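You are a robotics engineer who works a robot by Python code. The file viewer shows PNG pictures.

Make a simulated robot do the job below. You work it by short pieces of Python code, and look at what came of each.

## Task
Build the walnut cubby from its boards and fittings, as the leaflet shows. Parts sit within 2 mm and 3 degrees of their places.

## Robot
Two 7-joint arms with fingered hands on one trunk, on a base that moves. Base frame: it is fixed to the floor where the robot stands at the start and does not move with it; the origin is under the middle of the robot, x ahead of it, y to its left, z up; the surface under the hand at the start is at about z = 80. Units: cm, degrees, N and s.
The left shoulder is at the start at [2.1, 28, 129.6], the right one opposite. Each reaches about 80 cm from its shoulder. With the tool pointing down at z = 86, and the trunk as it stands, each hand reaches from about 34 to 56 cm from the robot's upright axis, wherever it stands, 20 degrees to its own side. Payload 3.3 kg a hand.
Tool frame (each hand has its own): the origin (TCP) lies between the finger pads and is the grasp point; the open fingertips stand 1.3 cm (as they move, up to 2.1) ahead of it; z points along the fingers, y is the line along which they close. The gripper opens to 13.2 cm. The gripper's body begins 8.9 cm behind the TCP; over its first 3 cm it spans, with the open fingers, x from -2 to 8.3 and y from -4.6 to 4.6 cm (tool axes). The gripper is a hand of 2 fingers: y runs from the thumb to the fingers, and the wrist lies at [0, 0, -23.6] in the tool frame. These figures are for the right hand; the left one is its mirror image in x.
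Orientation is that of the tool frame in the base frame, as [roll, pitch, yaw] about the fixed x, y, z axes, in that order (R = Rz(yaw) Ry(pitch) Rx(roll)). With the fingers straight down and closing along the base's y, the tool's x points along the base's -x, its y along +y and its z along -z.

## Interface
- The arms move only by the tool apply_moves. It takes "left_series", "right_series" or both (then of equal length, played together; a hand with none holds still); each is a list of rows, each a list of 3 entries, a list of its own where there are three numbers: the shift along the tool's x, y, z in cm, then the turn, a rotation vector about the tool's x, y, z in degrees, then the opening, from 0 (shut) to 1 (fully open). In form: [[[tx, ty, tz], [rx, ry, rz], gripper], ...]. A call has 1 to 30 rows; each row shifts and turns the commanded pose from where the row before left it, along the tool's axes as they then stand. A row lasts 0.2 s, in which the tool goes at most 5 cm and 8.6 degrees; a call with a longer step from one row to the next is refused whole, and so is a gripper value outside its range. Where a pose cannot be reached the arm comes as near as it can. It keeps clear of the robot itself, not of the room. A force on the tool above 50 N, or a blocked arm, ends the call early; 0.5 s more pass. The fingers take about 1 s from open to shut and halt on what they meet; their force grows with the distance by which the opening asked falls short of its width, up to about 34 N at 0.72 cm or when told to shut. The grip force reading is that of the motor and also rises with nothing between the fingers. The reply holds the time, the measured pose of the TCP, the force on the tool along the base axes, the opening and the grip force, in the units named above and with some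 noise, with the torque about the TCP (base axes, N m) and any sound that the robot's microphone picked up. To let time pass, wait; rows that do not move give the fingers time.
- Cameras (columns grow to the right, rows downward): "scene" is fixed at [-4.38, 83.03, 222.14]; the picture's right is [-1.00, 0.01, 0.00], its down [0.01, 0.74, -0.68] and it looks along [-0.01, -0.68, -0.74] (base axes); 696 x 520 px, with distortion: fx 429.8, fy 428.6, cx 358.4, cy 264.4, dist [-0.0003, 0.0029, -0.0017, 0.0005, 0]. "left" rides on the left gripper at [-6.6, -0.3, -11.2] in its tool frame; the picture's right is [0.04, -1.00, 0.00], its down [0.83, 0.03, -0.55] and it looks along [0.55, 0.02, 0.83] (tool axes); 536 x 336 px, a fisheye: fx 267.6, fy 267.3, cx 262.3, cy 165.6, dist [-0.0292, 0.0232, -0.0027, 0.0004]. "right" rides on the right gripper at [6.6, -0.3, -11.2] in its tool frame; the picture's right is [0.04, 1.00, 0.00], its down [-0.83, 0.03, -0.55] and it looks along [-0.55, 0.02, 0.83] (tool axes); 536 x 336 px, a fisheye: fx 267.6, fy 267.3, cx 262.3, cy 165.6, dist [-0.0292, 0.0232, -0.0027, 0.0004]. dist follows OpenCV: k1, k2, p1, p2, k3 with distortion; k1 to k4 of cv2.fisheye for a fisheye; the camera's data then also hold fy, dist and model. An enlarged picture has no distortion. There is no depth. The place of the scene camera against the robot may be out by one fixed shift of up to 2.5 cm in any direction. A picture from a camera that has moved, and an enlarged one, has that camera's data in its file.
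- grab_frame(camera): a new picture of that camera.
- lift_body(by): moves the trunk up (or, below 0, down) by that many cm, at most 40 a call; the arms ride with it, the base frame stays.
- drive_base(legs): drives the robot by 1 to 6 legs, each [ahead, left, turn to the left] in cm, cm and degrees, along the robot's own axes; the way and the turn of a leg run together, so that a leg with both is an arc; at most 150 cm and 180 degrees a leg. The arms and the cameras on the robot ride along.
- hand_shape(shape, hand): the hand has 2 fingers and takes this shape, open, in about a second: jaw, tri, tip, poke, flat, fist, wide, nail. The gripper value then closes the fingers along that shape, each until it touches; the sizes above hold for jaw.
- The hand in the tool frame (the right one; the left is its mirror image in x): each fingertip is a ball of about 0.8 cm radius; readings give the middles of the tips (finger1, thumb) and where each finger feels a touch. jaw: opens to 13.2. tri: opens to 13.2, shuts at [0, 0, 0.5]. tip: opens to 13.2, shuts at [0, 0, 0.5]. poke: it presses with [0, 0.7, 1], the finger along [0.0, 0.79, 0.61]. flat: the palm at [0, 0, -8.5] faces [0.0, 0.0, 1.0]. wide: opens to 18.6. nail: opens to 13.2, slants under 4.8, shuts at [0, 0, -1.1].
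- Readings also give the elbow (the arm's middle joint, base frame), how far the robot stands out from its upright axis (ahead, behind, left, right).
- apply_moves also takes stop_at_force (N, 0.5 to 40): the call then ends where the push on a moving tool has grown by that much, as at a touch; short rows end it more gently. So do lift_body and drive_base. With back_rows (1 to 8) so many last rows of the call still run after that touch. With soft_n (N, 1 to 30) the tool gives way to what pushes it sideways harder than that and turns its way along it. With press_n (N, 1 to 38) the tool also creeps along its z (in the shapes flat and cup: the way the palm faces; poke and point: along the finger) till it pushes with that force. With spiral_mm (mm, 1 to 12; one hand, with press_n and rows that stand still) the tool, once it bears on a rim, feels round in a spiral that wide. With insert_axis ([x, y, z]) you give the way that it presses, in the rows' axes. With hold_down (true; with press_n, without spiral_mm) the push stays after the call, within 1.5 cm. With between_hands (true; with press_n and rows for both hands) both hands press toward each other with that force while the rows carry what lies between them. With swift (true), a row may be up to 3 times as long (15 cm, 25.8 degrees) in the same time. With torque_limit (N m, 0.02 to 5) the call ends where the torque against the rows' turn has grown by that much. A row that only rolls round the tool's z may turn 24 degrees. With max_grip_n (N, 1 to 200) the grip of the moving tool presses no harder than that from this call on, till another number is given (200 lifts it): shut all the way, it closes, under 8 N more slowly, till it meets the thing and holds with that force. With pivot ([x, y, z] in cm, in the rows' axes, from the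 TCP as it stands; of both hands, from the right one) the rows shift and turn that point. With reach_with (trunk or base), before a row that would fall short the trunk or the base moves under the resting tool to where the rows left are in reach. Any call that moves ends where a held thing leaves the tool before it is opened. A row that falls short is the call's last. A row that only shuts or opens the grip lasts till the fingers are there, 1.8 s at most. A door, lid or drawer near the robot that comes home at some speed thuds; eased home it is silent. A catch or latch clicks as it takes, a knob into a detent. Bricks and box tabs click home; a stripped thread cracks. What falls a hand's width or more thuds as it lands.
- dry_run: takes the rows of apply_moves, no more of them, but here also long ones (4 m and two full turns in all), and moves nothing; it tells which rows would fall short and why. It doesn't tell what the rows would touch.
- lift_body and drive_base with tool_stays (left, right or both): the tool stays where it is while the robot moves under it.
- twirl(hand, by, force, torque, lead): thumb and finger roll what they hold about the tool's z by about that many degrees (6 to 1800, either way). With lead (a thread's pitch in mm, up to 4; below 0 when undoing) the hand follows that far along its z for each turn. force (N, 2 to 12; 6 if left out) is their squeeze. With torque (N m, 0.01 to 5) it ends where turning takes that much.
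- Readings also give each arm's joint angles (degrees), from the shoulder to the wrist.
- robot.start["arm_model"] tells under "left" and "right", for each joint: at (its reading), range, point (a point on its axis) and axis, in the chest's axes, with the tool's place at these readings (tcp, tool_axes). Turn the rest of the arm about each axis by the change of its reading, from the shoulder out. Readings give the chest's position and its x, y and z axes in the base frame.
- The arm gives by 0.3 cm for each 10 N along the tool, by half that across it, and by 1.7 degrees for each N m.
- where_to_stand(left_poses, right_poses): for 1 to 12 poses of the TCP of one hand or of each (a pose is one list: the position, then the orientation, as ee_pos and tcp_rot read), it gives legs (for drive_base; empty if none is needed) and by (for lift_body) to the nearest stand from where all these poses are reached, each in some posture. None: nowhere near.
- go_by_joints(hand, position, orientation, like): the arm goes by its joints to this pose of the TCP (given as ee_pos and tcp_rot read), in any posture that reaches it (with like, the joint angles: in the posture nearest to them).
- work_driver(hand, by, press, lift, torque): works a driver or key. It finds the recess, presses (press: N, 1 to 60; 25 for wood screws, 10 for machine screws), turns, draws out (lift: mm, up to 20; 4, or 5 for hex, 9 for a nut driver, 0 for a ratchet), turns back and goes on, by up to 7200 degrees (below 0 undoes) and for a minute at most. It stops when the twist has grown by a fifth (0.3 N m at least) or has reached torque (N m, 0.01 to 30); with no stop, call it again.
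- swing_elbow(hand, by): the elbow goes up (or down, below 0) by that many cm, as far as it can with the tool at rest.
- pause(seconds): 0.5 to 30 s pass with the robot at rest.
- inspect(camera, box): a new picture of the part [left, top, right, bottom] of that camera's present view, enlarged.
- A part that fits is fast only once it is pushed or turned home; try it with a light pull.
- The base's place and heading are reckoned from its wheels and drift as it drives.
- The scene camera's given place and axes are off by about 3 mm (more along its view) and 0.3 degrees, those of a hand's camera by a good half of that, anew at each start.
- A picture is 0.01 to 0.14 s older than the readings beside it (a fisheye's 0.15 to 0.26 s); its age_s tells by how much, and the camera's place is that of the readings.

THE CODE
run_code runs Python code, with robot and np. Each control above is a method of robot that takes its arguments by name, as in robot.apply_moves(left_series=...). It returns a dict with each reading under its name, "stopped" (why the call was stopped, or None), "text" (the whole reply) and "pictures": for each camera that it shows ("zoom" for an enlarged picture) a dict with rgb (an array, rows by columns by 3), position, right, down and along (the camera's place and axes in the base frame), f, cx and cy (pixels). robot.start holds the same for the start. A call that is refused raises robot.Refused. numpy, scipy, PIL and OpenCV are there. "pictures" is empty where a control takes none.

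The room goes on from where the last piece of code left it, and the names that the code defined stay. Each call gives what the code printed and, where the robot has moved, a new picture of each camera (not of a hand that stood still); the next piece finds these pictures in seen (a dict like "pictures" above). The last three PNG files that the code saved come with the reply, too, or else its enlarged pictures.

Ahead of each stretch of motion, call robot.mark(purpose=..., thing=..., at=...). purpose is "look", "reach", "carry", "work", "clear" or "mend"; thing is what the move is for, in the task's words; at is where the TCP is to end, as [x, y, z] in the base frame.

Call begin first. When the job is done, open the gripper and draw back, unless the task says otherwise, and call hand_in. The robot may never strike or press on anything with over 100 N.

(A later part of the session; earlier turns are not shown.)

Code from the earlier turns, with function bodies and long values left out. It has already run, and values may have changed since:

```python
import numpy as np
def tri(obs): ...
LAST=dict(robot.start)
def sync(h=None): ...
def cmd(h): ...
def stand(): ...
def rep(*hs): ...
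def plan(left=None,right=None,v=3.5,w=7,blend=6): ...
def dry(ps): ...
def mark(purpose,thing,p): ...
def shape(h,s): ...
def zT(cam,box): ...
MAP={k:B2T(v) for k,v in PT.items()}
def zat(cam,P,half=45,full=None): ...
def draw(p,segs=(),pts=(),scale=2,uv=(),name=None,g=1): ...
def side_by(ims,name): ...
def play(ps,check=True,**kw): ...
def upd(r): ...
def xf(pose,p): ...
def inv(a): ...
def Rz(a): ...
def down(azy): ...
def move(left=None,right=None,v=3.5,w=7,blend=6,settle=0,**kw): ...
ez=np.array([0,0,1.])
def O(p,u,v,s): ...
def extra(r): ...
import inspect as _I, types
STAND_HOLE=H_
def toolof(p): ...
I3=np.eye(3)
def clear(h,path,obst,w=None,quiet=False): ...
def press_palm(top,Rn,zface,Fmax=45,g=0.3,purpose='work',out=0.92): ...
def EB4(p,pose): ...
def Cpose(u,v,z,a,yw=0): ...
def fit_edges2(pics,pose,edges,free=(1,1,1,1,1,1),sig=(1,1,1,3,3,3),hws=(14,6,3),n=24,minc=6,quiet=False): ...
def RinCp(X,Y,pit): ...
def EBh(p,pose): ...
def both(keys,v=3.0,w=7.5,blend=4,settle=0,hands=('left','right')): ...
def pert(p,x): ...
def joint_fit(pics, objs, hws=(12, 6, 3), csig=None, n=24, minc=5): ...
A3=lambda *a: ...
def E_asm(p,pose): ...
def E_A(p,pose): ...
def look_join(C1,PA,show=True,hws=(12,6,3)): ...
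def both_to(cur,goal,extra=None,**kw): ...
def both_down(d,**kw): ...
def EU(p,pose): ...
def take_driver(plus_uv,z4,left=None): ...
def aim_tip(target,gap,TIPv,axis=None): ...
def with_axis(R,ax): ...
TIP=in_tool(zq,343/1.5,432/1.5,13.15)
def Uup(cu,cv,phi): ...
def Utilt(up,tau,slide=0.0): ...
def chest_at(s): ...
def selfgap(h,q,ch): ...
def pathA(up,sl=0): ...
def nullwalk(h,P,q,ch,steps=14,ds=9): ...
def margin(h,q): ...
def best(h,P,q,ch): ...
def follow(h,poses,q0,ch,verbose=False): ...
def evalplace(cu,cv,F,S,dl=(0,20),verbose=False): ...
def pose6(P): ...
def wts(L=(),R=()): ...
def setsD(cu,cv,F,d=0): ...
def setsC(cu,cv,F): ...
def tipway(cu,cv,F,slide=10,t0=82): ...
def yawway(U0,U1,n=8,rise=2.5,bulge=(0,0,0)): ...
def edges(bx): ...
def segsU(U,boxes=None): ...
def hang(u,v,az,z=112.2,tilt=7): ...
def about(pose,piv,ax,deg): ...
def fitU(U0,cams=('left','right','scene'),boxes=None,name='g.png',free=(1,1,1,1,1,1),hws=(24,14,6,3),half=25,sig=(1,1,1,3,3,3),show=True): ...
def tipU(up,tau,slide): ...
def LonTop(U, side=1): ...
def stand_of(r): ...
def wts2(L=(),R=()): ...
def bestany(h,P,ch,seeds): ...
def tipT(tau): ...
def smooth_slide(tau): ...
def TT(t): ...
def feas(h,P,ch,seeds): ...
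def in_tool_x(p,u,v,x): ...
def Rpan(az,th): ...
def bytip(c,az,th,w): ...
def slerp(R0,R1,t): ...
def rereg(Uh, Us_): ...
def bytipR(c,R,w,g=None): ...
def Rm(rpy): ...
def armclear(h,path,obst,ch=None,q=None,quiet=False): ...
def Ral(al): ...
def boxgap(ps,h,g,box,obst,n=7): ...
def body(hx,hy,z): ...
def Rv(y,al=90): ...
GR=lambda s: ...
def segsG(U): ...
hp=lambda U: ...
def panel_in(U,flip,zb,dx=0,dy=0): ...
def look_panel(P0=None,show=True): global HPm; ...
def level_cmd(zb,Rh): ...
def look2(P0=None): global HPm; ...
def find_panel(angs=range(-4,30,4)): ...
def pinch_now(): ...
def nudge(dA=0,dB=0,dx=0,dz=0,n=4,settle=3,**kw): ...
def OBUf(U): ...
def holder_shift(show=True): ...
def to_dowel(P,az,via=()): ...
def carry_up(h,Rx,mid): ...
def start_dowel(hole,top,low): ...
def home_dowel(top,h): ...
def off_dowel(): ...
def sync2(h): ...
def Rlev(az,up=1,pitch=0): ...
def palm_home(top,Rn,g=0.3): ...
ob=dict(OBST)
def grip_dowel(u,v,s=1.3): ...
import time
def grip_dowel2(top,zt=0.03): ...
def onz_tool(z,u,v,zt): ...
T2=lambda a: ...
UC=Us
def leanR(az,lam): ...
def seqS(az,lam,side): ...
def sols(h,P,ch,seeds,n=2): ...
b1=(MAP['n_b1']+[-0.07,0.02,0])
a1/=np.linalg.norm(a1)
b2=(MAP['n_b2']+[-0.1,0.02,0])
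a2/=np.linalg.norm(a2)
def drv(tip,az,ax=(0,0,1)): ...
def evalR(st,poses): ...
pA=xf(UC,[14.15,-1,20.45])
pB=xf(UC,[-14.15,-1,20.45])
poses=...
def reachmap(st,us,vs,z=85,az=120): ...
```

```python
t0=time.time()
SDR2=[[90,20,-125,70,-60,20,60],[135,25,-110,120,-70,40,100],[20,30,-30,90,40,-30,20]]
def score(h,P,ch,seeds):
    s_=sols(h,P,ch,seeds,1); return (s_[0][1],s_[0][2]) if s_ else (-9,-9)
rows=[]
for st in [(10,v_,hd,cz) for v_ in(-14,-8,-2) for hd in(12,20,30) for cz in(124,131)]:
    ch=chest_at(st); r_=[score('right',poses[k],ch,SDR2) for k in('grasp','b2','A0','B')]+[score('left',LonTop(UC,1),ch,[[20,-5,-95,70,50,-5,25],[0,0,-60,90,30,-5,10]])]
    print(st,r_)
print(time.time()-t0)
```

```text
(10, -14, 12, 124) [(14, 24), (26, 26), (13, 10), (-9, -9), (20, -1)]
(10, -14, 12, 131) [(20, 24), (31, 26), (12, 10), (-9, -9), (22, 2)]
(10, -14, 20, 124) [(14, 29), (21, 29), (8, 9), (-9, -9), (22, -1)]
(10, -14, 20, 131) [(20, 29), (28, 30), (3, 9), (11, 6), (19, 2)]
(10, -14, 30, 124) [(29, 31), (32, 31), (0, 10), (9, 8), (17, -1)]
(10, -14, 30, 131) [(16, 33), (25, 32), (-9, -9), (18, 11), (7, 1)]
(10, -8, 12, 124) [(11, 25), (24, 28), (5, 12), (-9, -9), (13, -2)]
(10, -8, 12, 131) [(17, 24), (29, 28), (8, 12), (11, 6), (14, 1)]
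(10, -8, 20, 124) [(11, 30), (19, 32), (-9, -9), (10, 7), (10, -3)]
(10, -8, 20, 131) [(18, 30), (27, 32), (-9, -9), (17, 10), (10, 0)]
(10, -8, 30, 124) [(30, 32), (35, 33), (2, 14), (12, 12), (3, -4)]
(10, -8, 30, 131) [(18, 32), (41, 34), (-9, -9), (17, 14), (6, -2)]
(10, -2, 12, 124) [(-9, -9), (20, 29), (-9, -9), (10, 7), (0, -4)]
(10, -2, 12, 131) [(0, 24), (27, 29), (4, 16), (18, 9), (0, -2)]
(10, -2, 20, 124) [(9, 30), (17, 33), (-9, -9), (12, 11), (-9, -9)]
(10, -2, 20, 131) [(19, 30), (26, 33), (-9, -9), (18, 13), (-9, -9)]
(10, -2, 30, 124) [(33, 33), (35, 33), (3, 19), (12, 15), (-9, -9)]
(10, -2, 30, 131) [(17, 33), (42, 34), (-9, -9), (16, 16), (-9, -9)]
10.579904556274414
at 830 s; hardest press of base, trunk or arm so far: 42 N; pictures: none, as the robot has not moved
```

```python
t0=time.time()
def pressL(pt,az,lam):  # two fingertips side by side, hand pointing az, lam from the vertical, camera below
    R=Rz(az)@leanR(270,lam); return (A3(pt[0],pt[1],81.55+0.8)-R[:,2]*0.5,R)
def legclear(st):
    out=[]
    for leg in((28.5,40),(28.5,-48)):
        d=Rz(-st[2])[:2,:2]@(np.array(leg)-st[:2]); out.append(np.linalg.norm(np.maximum(np.abs(d)-[25-9,26-9],0))-9-3)
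    return round(min(out),1)
SDL2=[[20,10,-60,60,30,10,-60],[40,30,-70,70,0,30,-60],[0,20,-20,70,0,30,-60]]
far=A3(55.35,40.55,81.55); near=A3(54.65,12.19,81.55)
for st in [(8,14,50,124),(8,16,45,124),(6,18,42,124),(6,20,38,124),(9,12,52,120),(5,22,36,122),(10,14,48,120)]:
    ch=chest_at(st)
    r_=[score('right',drv(far+ez*z_,st[2]+80),ch,SDR2) for z_ in(4.3,2.5)]
    l_={(pt,az,lam):score('left',pressL(pt,az,lam),ch,SDL2) for pt in[(50,28)] for az in(0,-25) for lam in(50,62)}
    print(st,'leg',legclear(st),'R',r_,'L',list(l_.values()))
print(time.time()-t0)
```

```text
(8, 14, 50, 124) leg 5.1 R [(13, 13), (15, 14)] L [(5, 2), (7, 2), (7, 5), (12, 4)]
(8, 16, 45, 124) leg 3.5 R [(12, 12), (13, 12)] L [(8, 2), (9, 2), (12, 6), (17, 5)]
(6, 18, 42, 124) leg 3.4 R [(5, 11), (7, 12)] L [(4, 1), (5, 1), (9, 5), (14, 4)]
(6, 20, 38, 124) leg 2.0 R [(3, 11), (4, 11)] L [(5, 2), (5, 2), (12, 5), (16, 4)]
(9, 12, 52, 120) leg 6.1 R [(10, 12), (12, 13)] L [(9, 4), (13, 3), (11, 8), (17, 7)]
(5, 22, 36, 122) leg 1.6 R [(1, 11), (3, 11)] L [(2, 1), (3, 2), (11, 5), (16, 5)]
(10, 14, 48, 120) leg 3.7 R [(11, 11), (14, 12)] L [(12, 3), (15, 4), (17, 8), (22, 7)]
6.601958751678467
at 830 s; hardest press of base, trunk or arm so far: 42 N; pictures: none, as the robot has not moved
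```

```python
s=stand(); BP=(A3(s[0],s[1],0),Rz(s[2]))
def ring(hx,hy,z_,cx=0): 
    c=[xf(BP,[cx+a*hx,b*hy,z_]) for a,b in((1,1),(1,-1),(-1,-1),(-1,1))]; return [(c[i],c[(i+1)%4]) for i in range(4)]
zb=zT('scene',[265,270,400,440]); draw(zb,scale=1.7,segs=ring(12,12,80)+ring(14,13,60)+ring(17,15,40),name='a.png')
```

```text
at 830 s; hardest press of base, trunk or arm so far: 42 N; pictures: a.png
```

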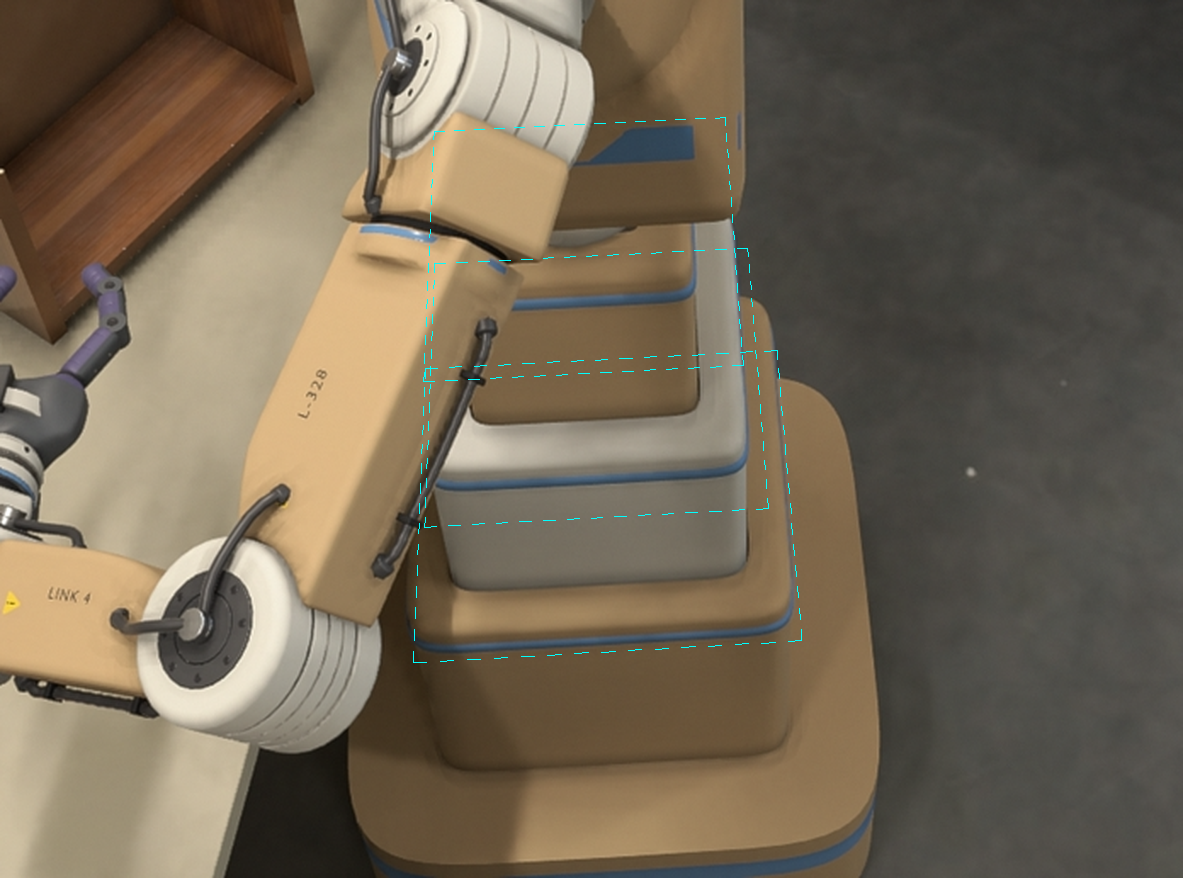

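```python
rep('right'); print(LAST['clock'],LAST['right_shape'])
GD=A3(65.3,-49.45,94.0); mark('reach','driver',GD)
shape('right','jaw')
Rd=down(90)
ps=plan(right=[(A3(52,-41,107.5),down(78),0.5),(GD+ez*12.2+[-2.5,1,0],Rd,0.43),(GD+ez*10.8,Rd,0.43)],blend=4); ps['right']+=[ps['right'][-1]]*2
o=clear('right',ps['right'],ob); a=armclear('right',ps['right'][::2],ob)
assert min(v[0] for v in o.values())>0.5 and min(v[0] for v in a.values())>1
play(ps); rep('right')
z4=zT('right',[232,104,288,160]); zs=zat('scene',[A3(65.3,-49.3,102.5)],16)
side_by([draw(z4,scale=1.5,pts=[A3(65.22,-49.45,102.53)]),draw(zs,scale=1.3,pts=[A3(65.22,-49.45,102.53)])],'a.png')
```

```text
R p [ 37.36 -29.51 106.31] z [-0.002, 0.001, -1.0] y [0.459, 0.889, 0.0] | lag [-0.18  0.11 -0.19] [0.  0.1 0.1] | F [-0.4 -0.3 -0.6] M [0.01 0.01 0.  ] open 3.7 grip 0.1 q [ 116   22 -104  141  -69   12  156]
t 829.6 stand [ 10.33 -16.92  10.1  131.65] stopped None
829.6 tip
>> hardest press of base, trunk or arm so far: 42 N
right {'driver': (0.9, 11, [0.0, -3.6, 0.5]), 'panel': (5.5, 3, [0.0, 5.5, 0.5])}
right arm {}
>> hardest press of base, trunk or arm so far: 42 N
R p [ 65.25 -49.37 104.42] z [-0.002, 0.005, -1.0] y [-0.005, 1.0, 0.005] | lag [-0.05  0.08 -0.38] [0.3 0.1 0.3] | F [ 0.5 -0.   0.3] M [-0.01 -0.01 -0.03] open 5.72 grip 0.1 q [ 111   32 -136   61  -68   32   38]
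t 834.1 stand [ 10.33 -16.92  10.1  131.85] stopped None
at 834 s; hardest press of base, trunk or arm so far: 42 N; pictures: scene, right, a.png
```

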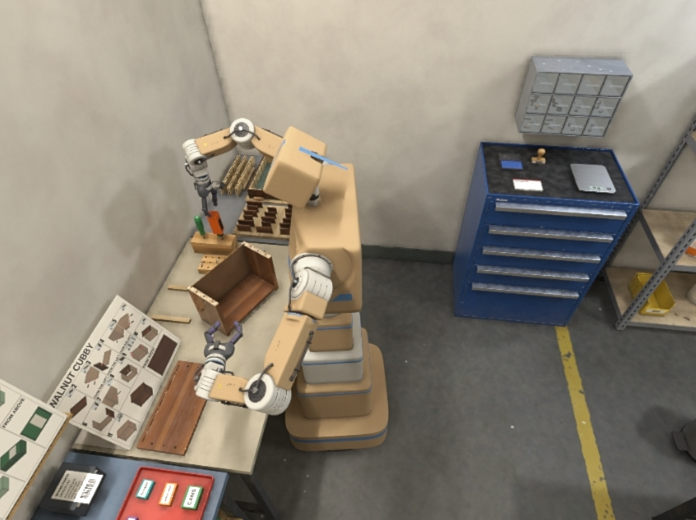

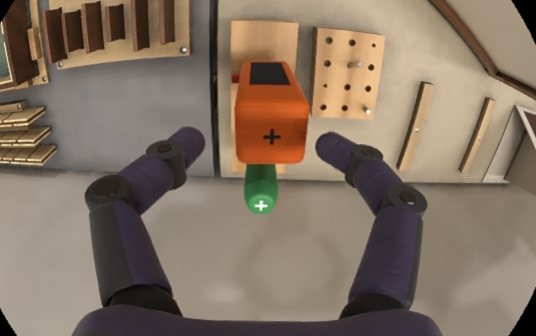

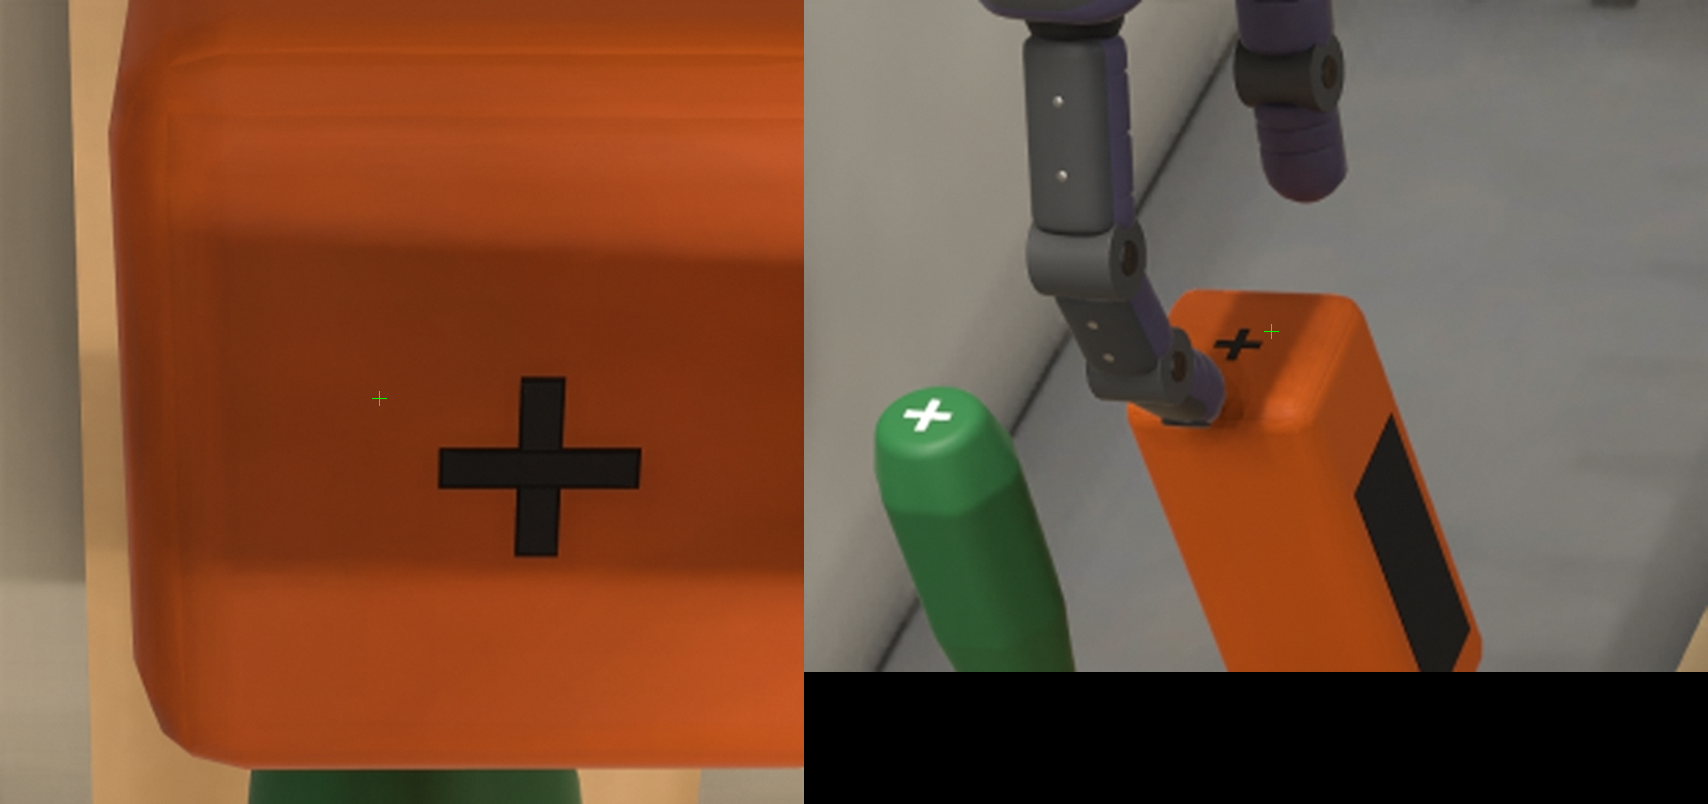

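```python
print(tri([O(z4,540,467,1.5),O(zs,1238-804,344,1.3)]))
take_driver((540/1.5,467/1.5),z4); rep('right')
z5=zT('right',[232,50,296,114]); t=toolof(z5); draw(z5,scale=1.3,pts=[STAND_HOLE,xf(t,[0.22,-0.27,7])],name='a.png')
```

```text
(array([ 65.51, -48.65, 102.81]), [0.081, 0.081])
driver top [ 65.57 -48.64 102.53]
>> hardest press of base, trunk or arm so far: 42 N
at driver [0.1  0.09 0.09]
>> hardest press of base, trunk or arm so far: 42 N
3.74 34.0 [[-0.03, 2.03, 0.39], [0.01, -2.14, 0.42]]
R p [ 65.63 -48.84  94.05] z [-0.002, 0.003, -1.0] y [-0.005, 1.0, 0.003] | lag [-0.01  0.09 -0.2 ] [0.2 0.1 0.3] | F [-0.5 -1.9 -1. ] M [-0.    0.03 -0.01] open 3.74 grip 34.0 q [  93   30 -126   50  -64   23   35]
t 837.8 stand [ 10.33 -16.93  10.1  131.8 ] stopped None
at 838 s; hardest press of base, trunk or arm so far: 42 N; pictures: scene, right, a.png
```

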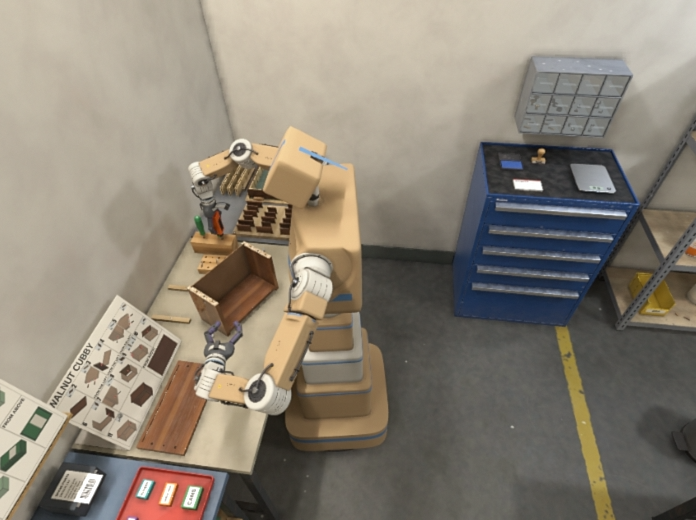

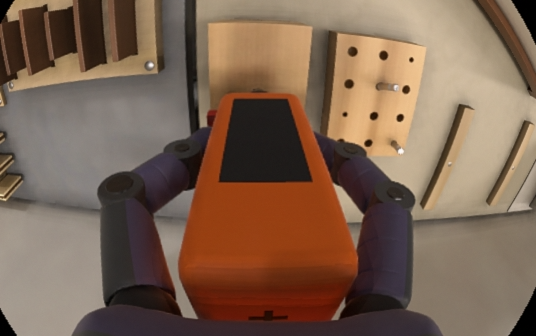

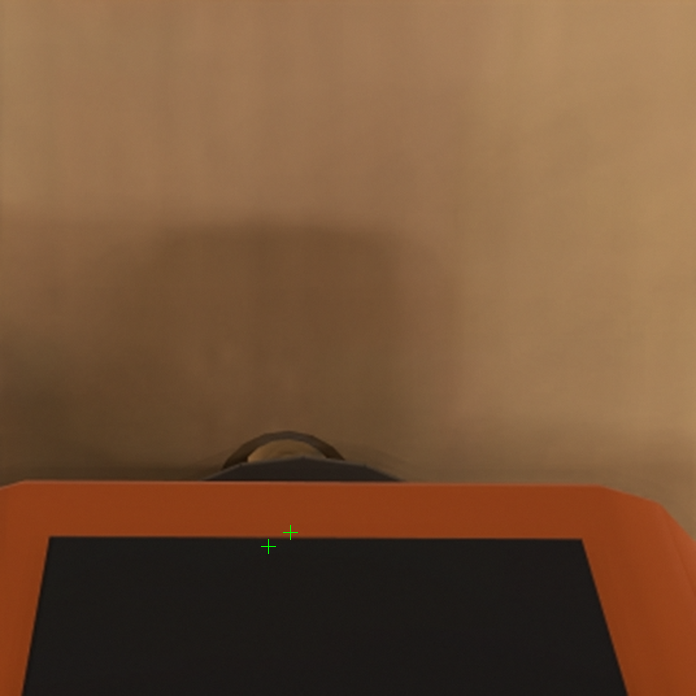

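```python
ims=[];ZB={}
for k in('b2','b1'):
    c_=(MAP['n_'+k]+MAP['n_'+k+'f'])/2
    zr=zat('right',[c_],17); zs=zat('scene',[c_],7); ZB[k]=(zr,zs)
    side_by([draw(zr,scale=1.5),draw(zs,scale=1.5)],k+'.png')
```

```text
at 838 s; hardest press of base, trunk or arm so far: 42 N; pictures: b2.png, b1.png
```

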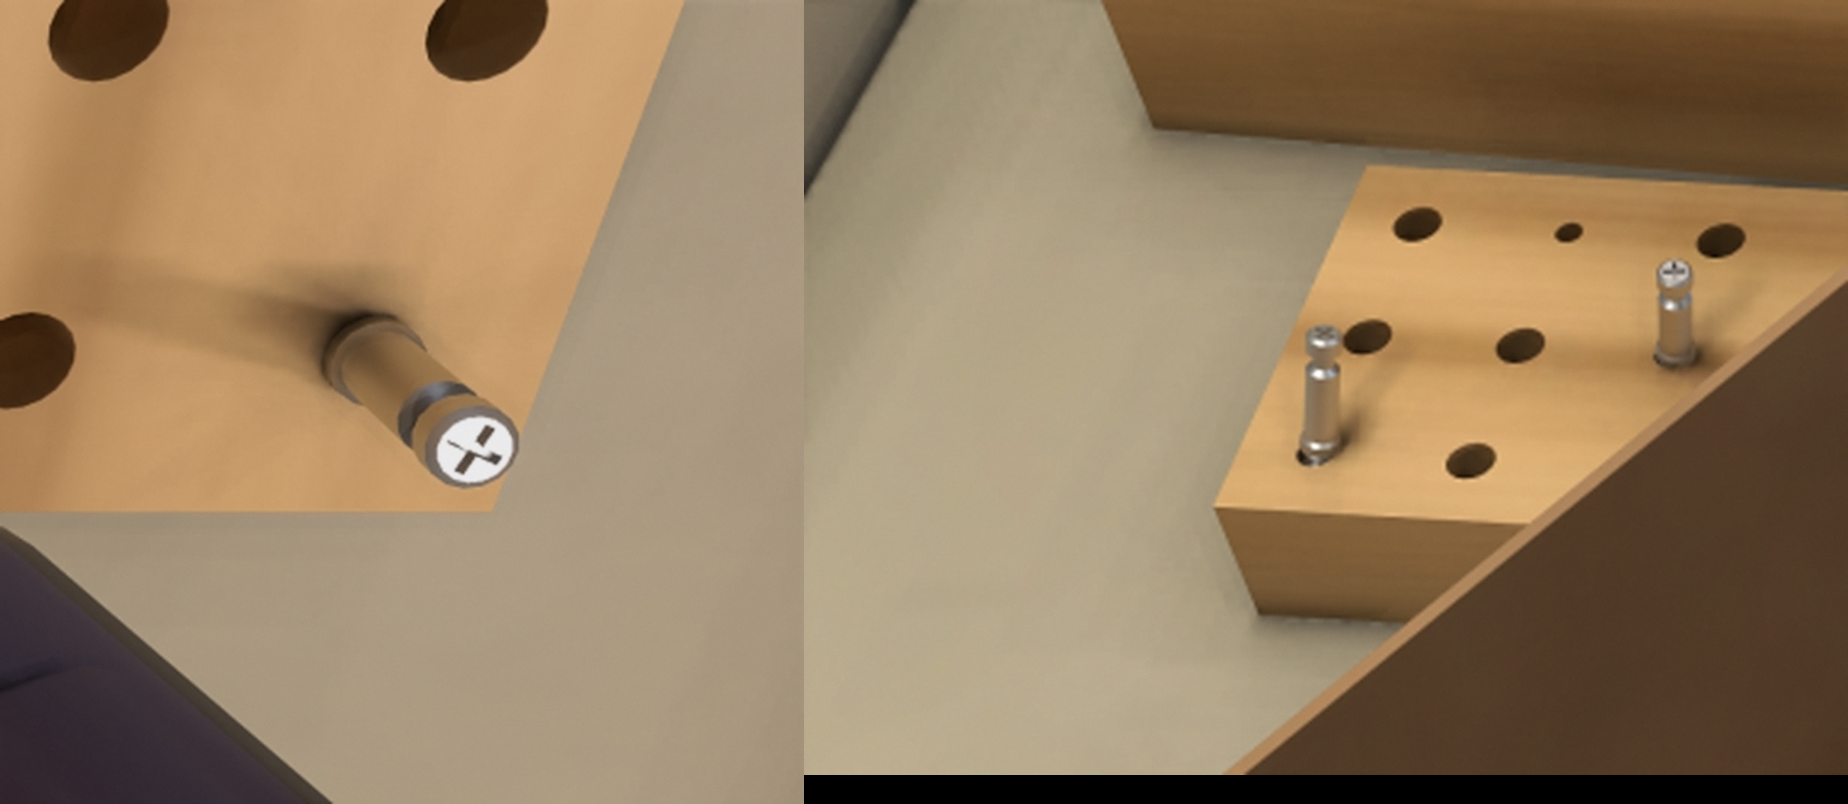

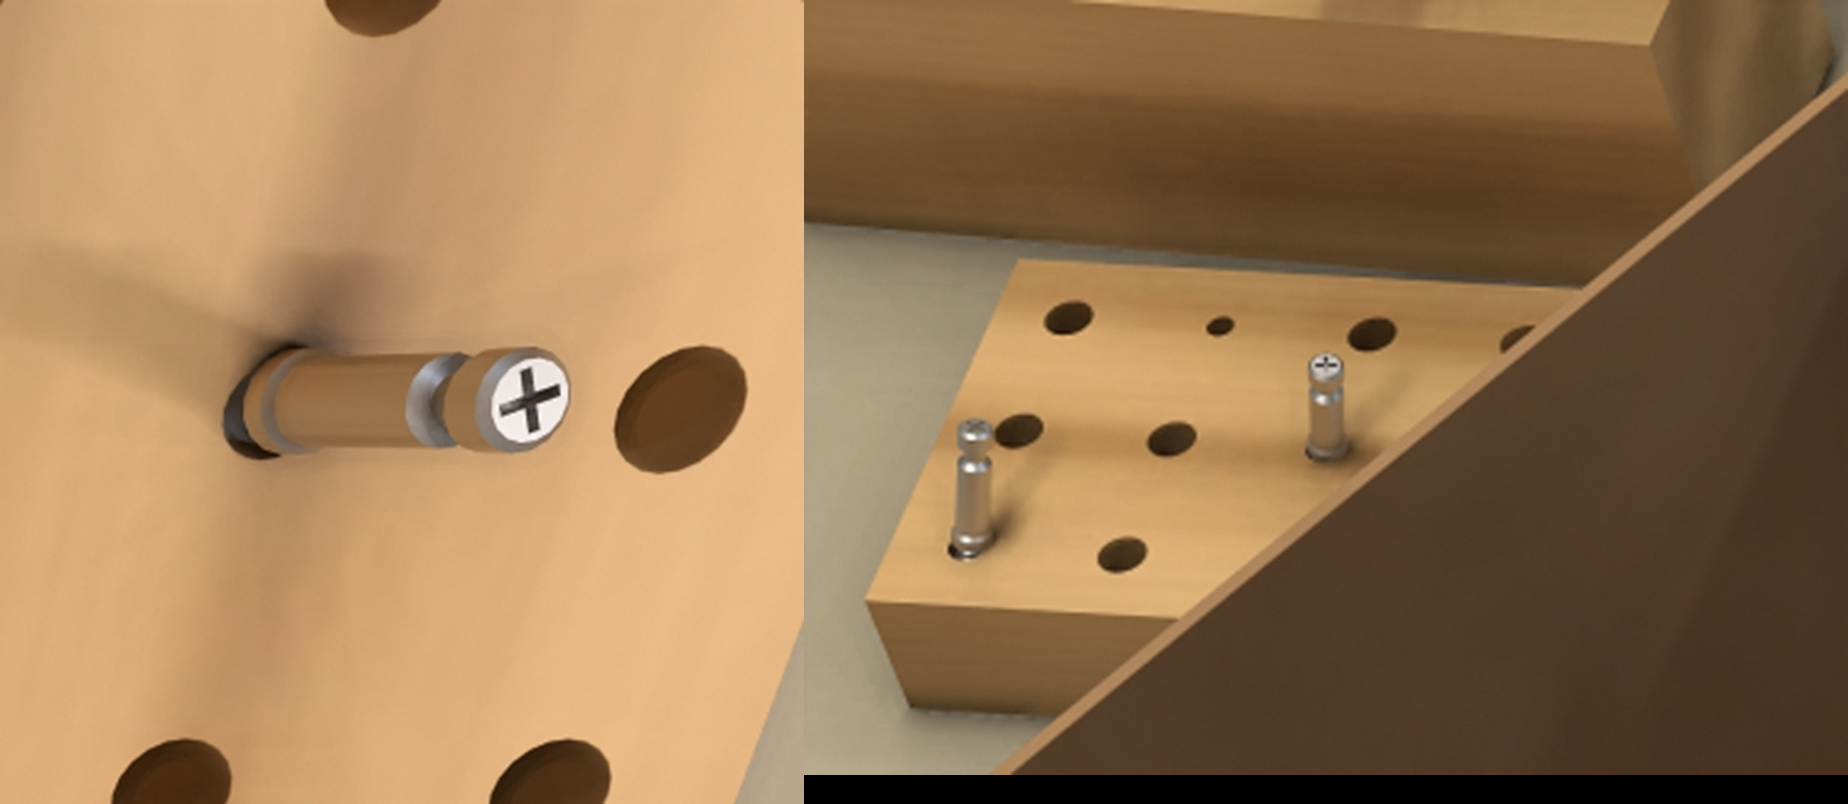

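```python
BO={}
for k,(h_,c_) in dict(b2=((474,450,1323,333),(378,364,1321,443)),b1=((530,400,1326,365),(303,400,1327,445))).items():
    zr,zs=ZB[k]; H_,e1=T2(h_); C_,e2=T2(c_); a_=(H_-C_); L_=np.linalg.norm(a_); a_/=L_; BO[k]=(H_,a_); print(k,H_,e1,C_,e2,'len %.2f'%L_,a_,'tilt %.1f'%np.degrees(np.arccos(a_[2])))
H_,a_=BO['b2']; p,R=cmd('right'); P1=drv(H_+a_*1.3,90,a_); Pm=drv(H_+a_*3.6,90,a_)
mark('carry','driver',P1[0])
way=[(p+[0,-0.12,1.5],R),(p+[-0.05,-0.2,8.0],R),(p+[0,2.5,9.0],R),Pm,P1]
ps=plan(right=way,v=2.5,blend=1.5); ps['right']+=[ps['right'][-1]]*3
ob2={k:v for k,v in ob.items() if k!='driver'}
clear('right',[(x[0],x[1],0.3) for x in ps['right']],ob2); armclear('right',ps['right'][::2],ob2)
print(np.round([xf(x[:2],TIP) for x in ps['right']],1).tolist()); boxgap(ps,'right',(A3(0,0,0),I3),([-2.1,-2.1,-8.5],[2.1,2.1,5]),{k:ob2[k] for k in('manual','panel')}); dry(ps)
```

```text
b2 [ 69.89 -35.54  85.87] [0.117, 0.117] [ 70.44 -34.95  83.41] [0.085, 0.085] len 2.59 [-0.21 -0.23  0.95] tilt 18.1
b1 [ 63.86 -37.82  85.93] [0.098, 0.098] [ 64.55 -38.02  83.43] [0.097, 0.097] len 2.60 [-0.27  0.07  0.96] tilt 16.0
right {'manual': (5.9, 6, [0.0, -2.8, 0.5])}
right arm {}
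[[65.4, -49.3, 81.8], [65.4, -49.3, 83.4], [65.4, -49.4, 85.6], [65.4, -49.4, 87.8], [65.4, -48.2, 89.5], [65.8, -45.8, 89.9], [66.9, -42.8, 89.6], [68.0, -39.7, 89.4], [69.0, -36.8, 89.1], [69.5, -36.0, 87.8], [69.6, -35.8, 87.1], [69.6, -35.8, 87.1], [69.6, -35.8, 87.1], [69.6, -35.8, 87.1]]
held {'manual': (4.5, 5)}
dry(14): every row is in reach
right fingertips at the last pose, as now bent (base frame): [[62.2, -44.9, 99.7], [61.8, -49.9, 98.6]]
at 838 s; hardest press of base, trunk or arm so far: 42 N; pictures: scene
```

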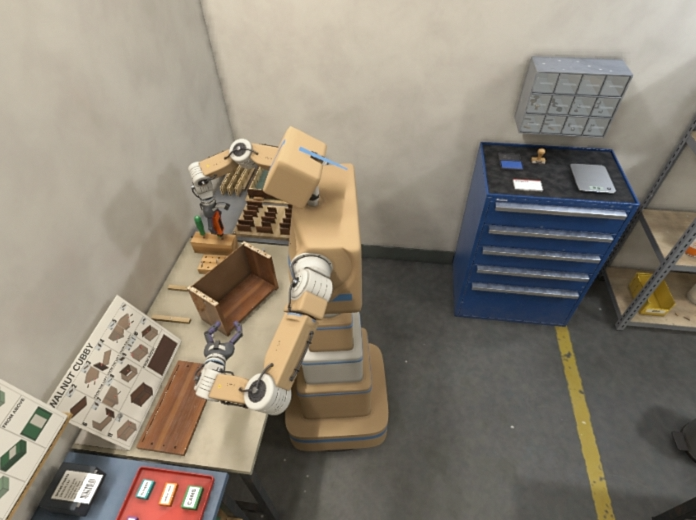

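```python
way=[(p+[0,-0.12,1.5],R),(p+[-0.05,-0.2,9.0],R),(p+[0,2.5,9.7],R),Pm,P1]
ps=plan(right=way,v=2.3,blend=1.2); ps['right']+=[ps['right'][-1]]*3
play(ps); rep('right')
zr=zT('right',[240,52,288,100]); t=toolof(zr); zs=zat('scene',[H_+a_*0.5],6)
side_by([draw(zr,scale=1.5,pts=[H_,xf(t,TIP)]),draw(zs,scale=1.5,pts=[H_,xf(t,TIP)])],'a.png')
```

```text
>> hardest press of base, trunk or arm so far: 42 N
R p [ 66.88 -38.33  99.59] z [0.209, 0.23, -0.95] y [-0.051, 0.973, 0.225] | lag [-0.18  0.26 -0.12] [0.1 0.1 0.1] | F [ 0.4 -1.  -4.1] M [ 0.02 -0.02 -0.02] open 3.74 grip 33.7 q [  96   41 -109   78  -57    7   48]
t 840.9 stand [ 10.33 -16.92  10.1  131.8 ] stopped None
at 841 s; hardest press of base, trunk or arm so far: 42 N; pictures: scene, right, a.png
```

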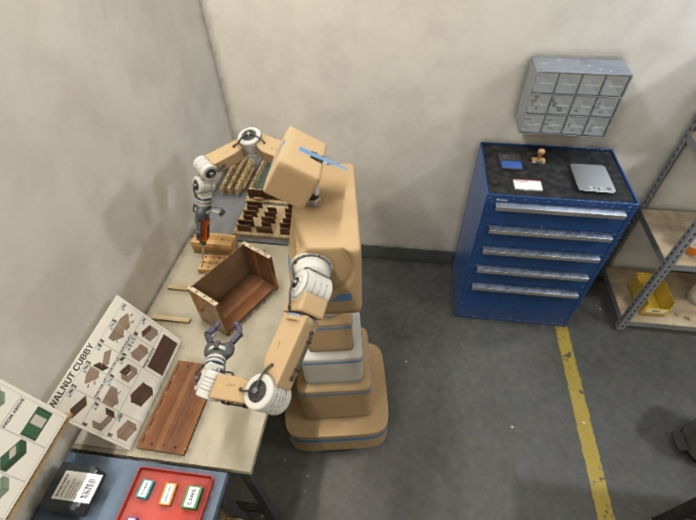

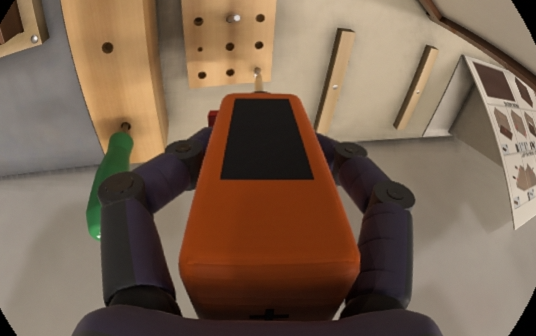

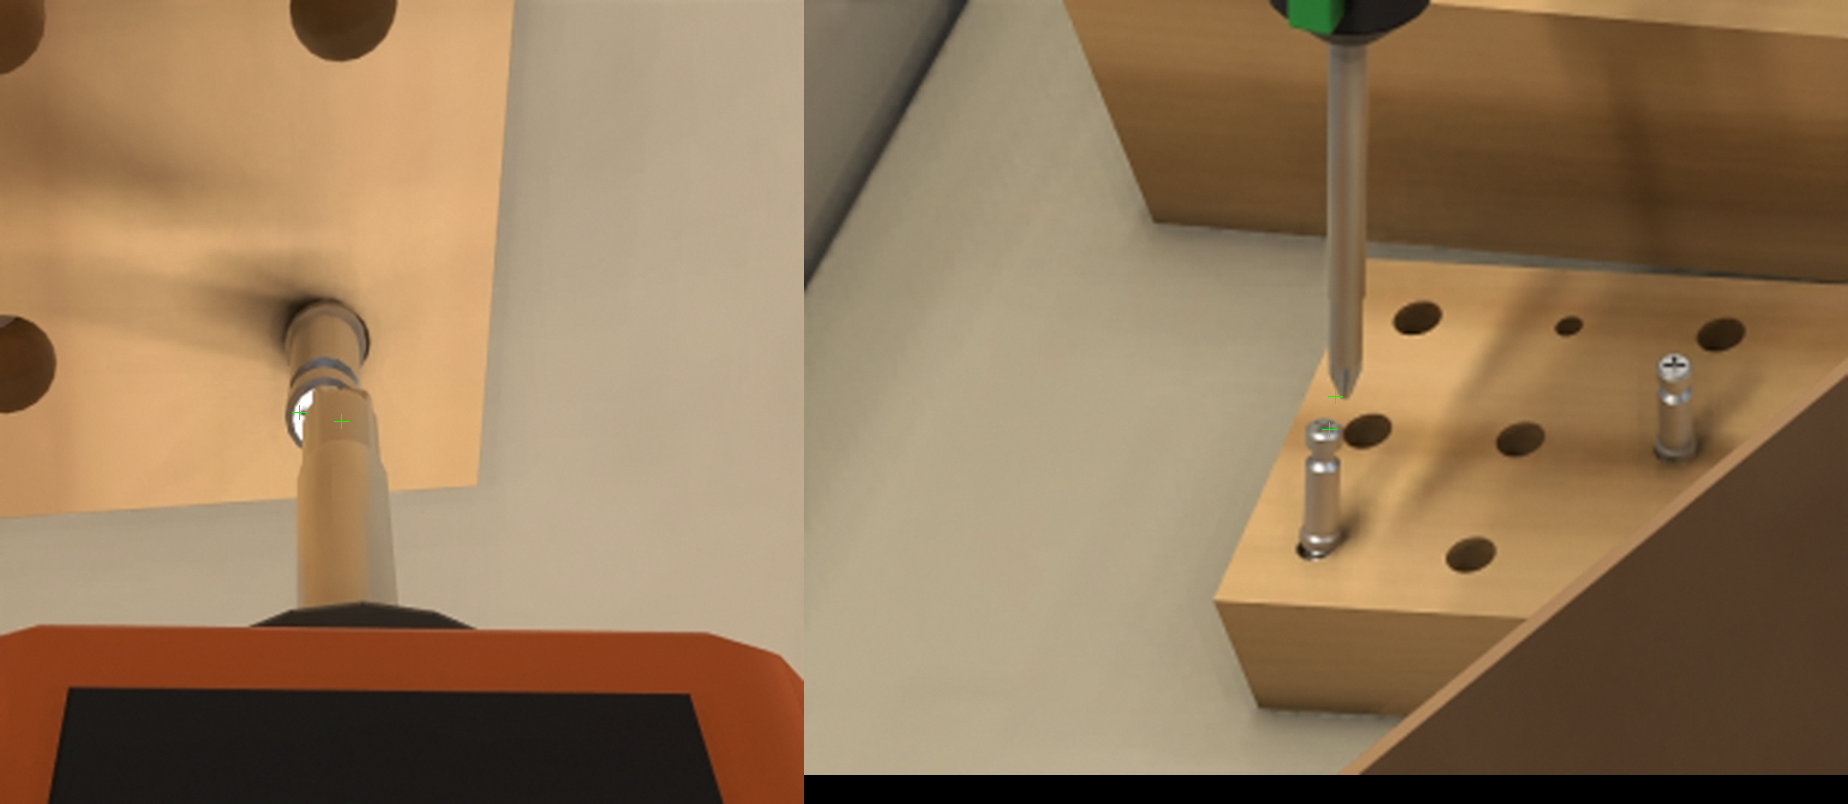

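```python
tipW,e1=T2((339,404,1344,397)); H2,e2=T2((323,417,1323,428)); print(tipW,e1,H2,e2)
TIPv=xf(inv(t),tipW); print('TIP',TIPv,'head in tool',xf(inv(t),H2))
sh,_=T2((349,600,1347,200)); print(xf(inv(t),sh))
```

```text
[ 69.29 -35.47  86.9 ] [0.006, 0.006] [ 69.87 -35.38  86.07] [0.027, 0.027]
TIP [ 0.37 -0.3  13.13] head in tool [-0.01 -0.43 14.07]
[ 0.31 -0.2   8.53]
at 841 s; hardest press of base, trunk or arm so far: 42 N; pictures: none, as the robot has not moved
```

```python
TIP=TIPv.copy(); p,R=cmd('right'); d_=A3(-0.38,-0.125,0.4); mark('reach','cam bolt',p+R@d_)
move(right=[(p+R@d_,R)],v=0.4,settle=3); rep('right')
zr=zT('right',[240,52,288,100]); t=toolof(zr); zs=zat('scene',[H_+a_*0.5],6); print(xf(inv(t),H2)-TIP)
side_by([draw(zr,scale=1.5,pts=[H2]),draw(zs,scale=1.5)],'a.png')
```

```text
>> hardest press of base, trunk or arm so far: 42 N
R p [ 67.29 -38.31  99.15] z [0.209, 0.23, -0.95] y [-0.051, 0.973, 0.225] | lag [-0.23  0.3  -0.24] [0.1 0.1 0.1] | F [ 0.1 -0.1 -4.6] M [ 0.02 -0.03  0.02] open 3.74 grip 34.1 q [  96   40 -110   76  -57    8   47]
t 842.0 stand [ 10.33 -16.92  10.1  131.8 ] stopped None
[-0.01  0.15  0.52]
at 842 s; hardest press of base, trunk or arm so far: 42 N; pictures: scene, right, a.png
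```

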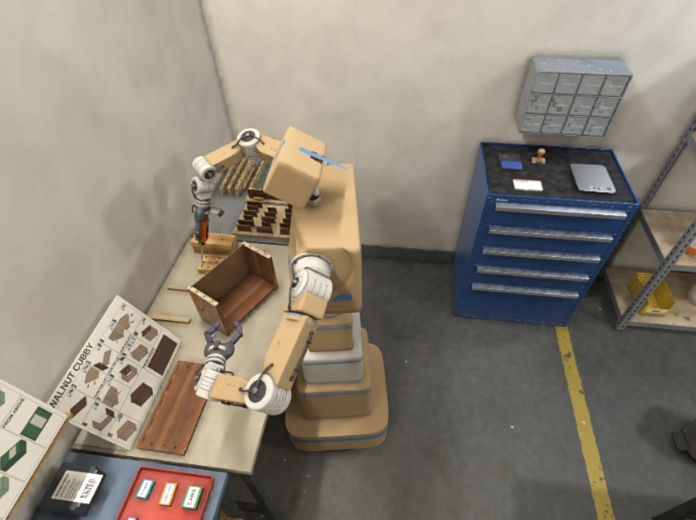

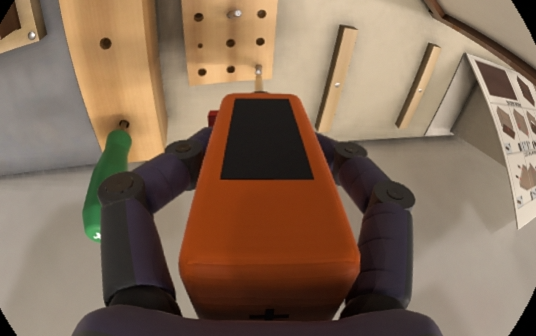

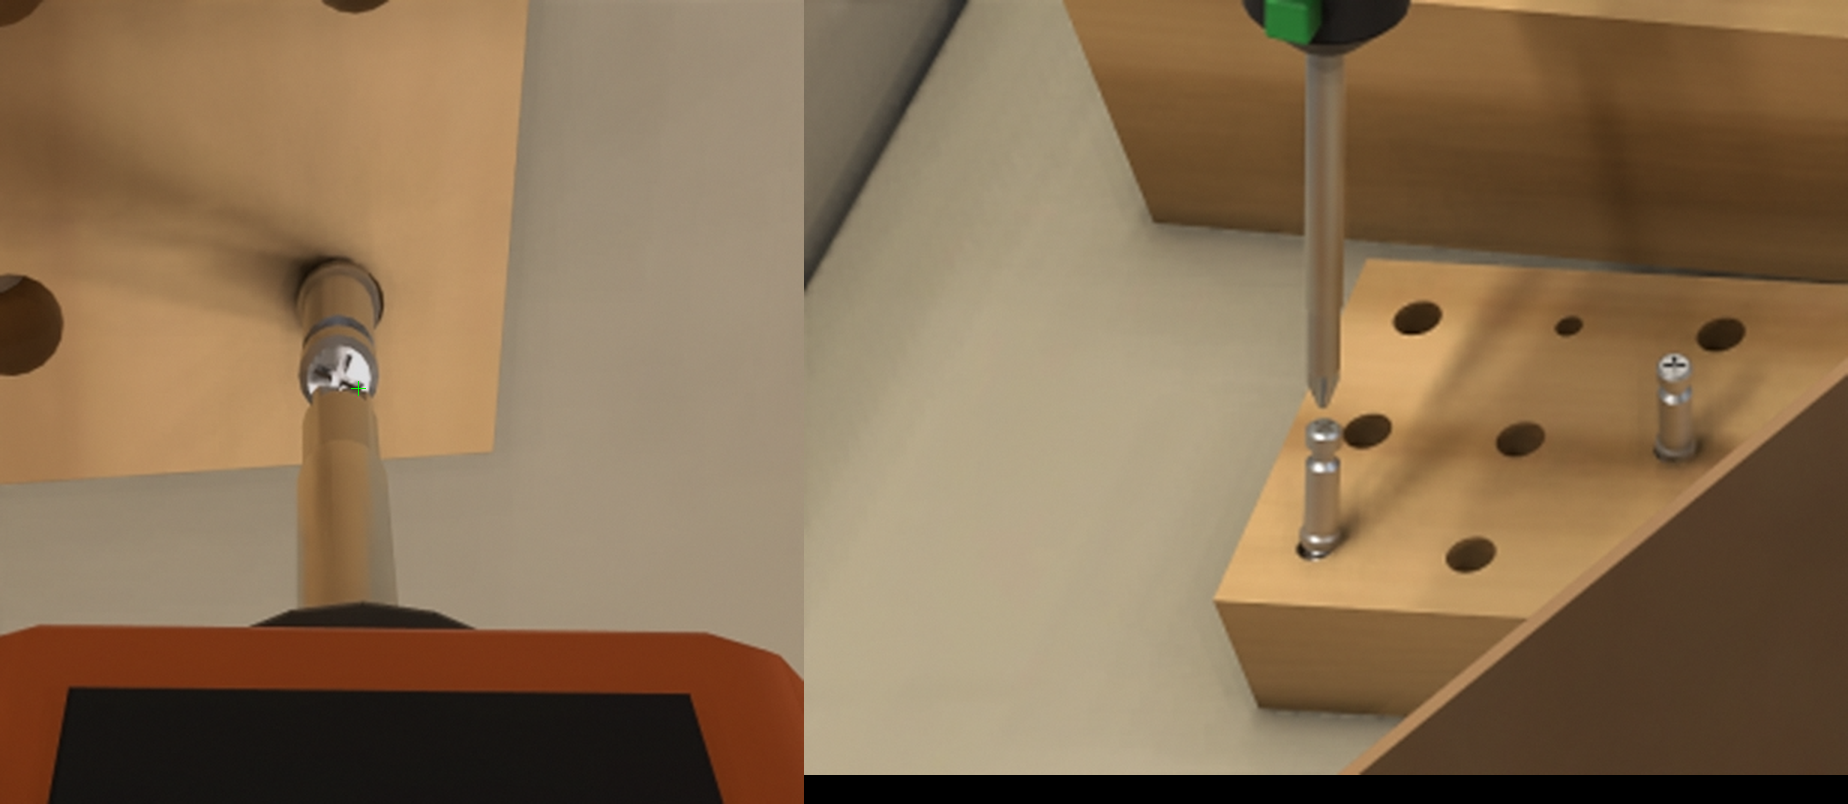

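```python
def wdrv(**kw):
    r_=upd(robot.work_driver(hand='right',**kw)); extra(r_); sync('right'); rep('right'); return r_
def lookbit(c,half=8,pts=()):
    zr=zT('right',[240,44,288,92]); zs=zat('scene',[c],half); side_by([draw(zr,scale=1.5,pts=pts),draw(zs,scale=1.5,pts=pts)],'a.png'); return zr,zs
mark('work','cam bolt',cmd('right')[0])
r_=wdrv(by=360,press=6,lift=20)
zr,zs=lookbit(H_+a_*0.5)
```

```text
>> hardest press of base, trunk or arm so far: 42 N
>> turned: 0.0
R p [ 66.55 -39.02  99.97] z [0.237, 0.251, -0.939] y [-0.056, 0.968, 0.244] | lag [0. 0. 0.] [0. 0. 0.] | F [ 0.2 -0.2 -3.3] M [ 0.01 -0.04 -0.01] open 3.76 grip 34.4 q [  96   44 -107   82  -57    5   48]
t 870.0 stand [ 10.33 -16.92  10.1  131.8 ] stopped None
at 870 s; hardest press of base, trunk or arm so far: 42 N; pictures: scene, right, a.png
```

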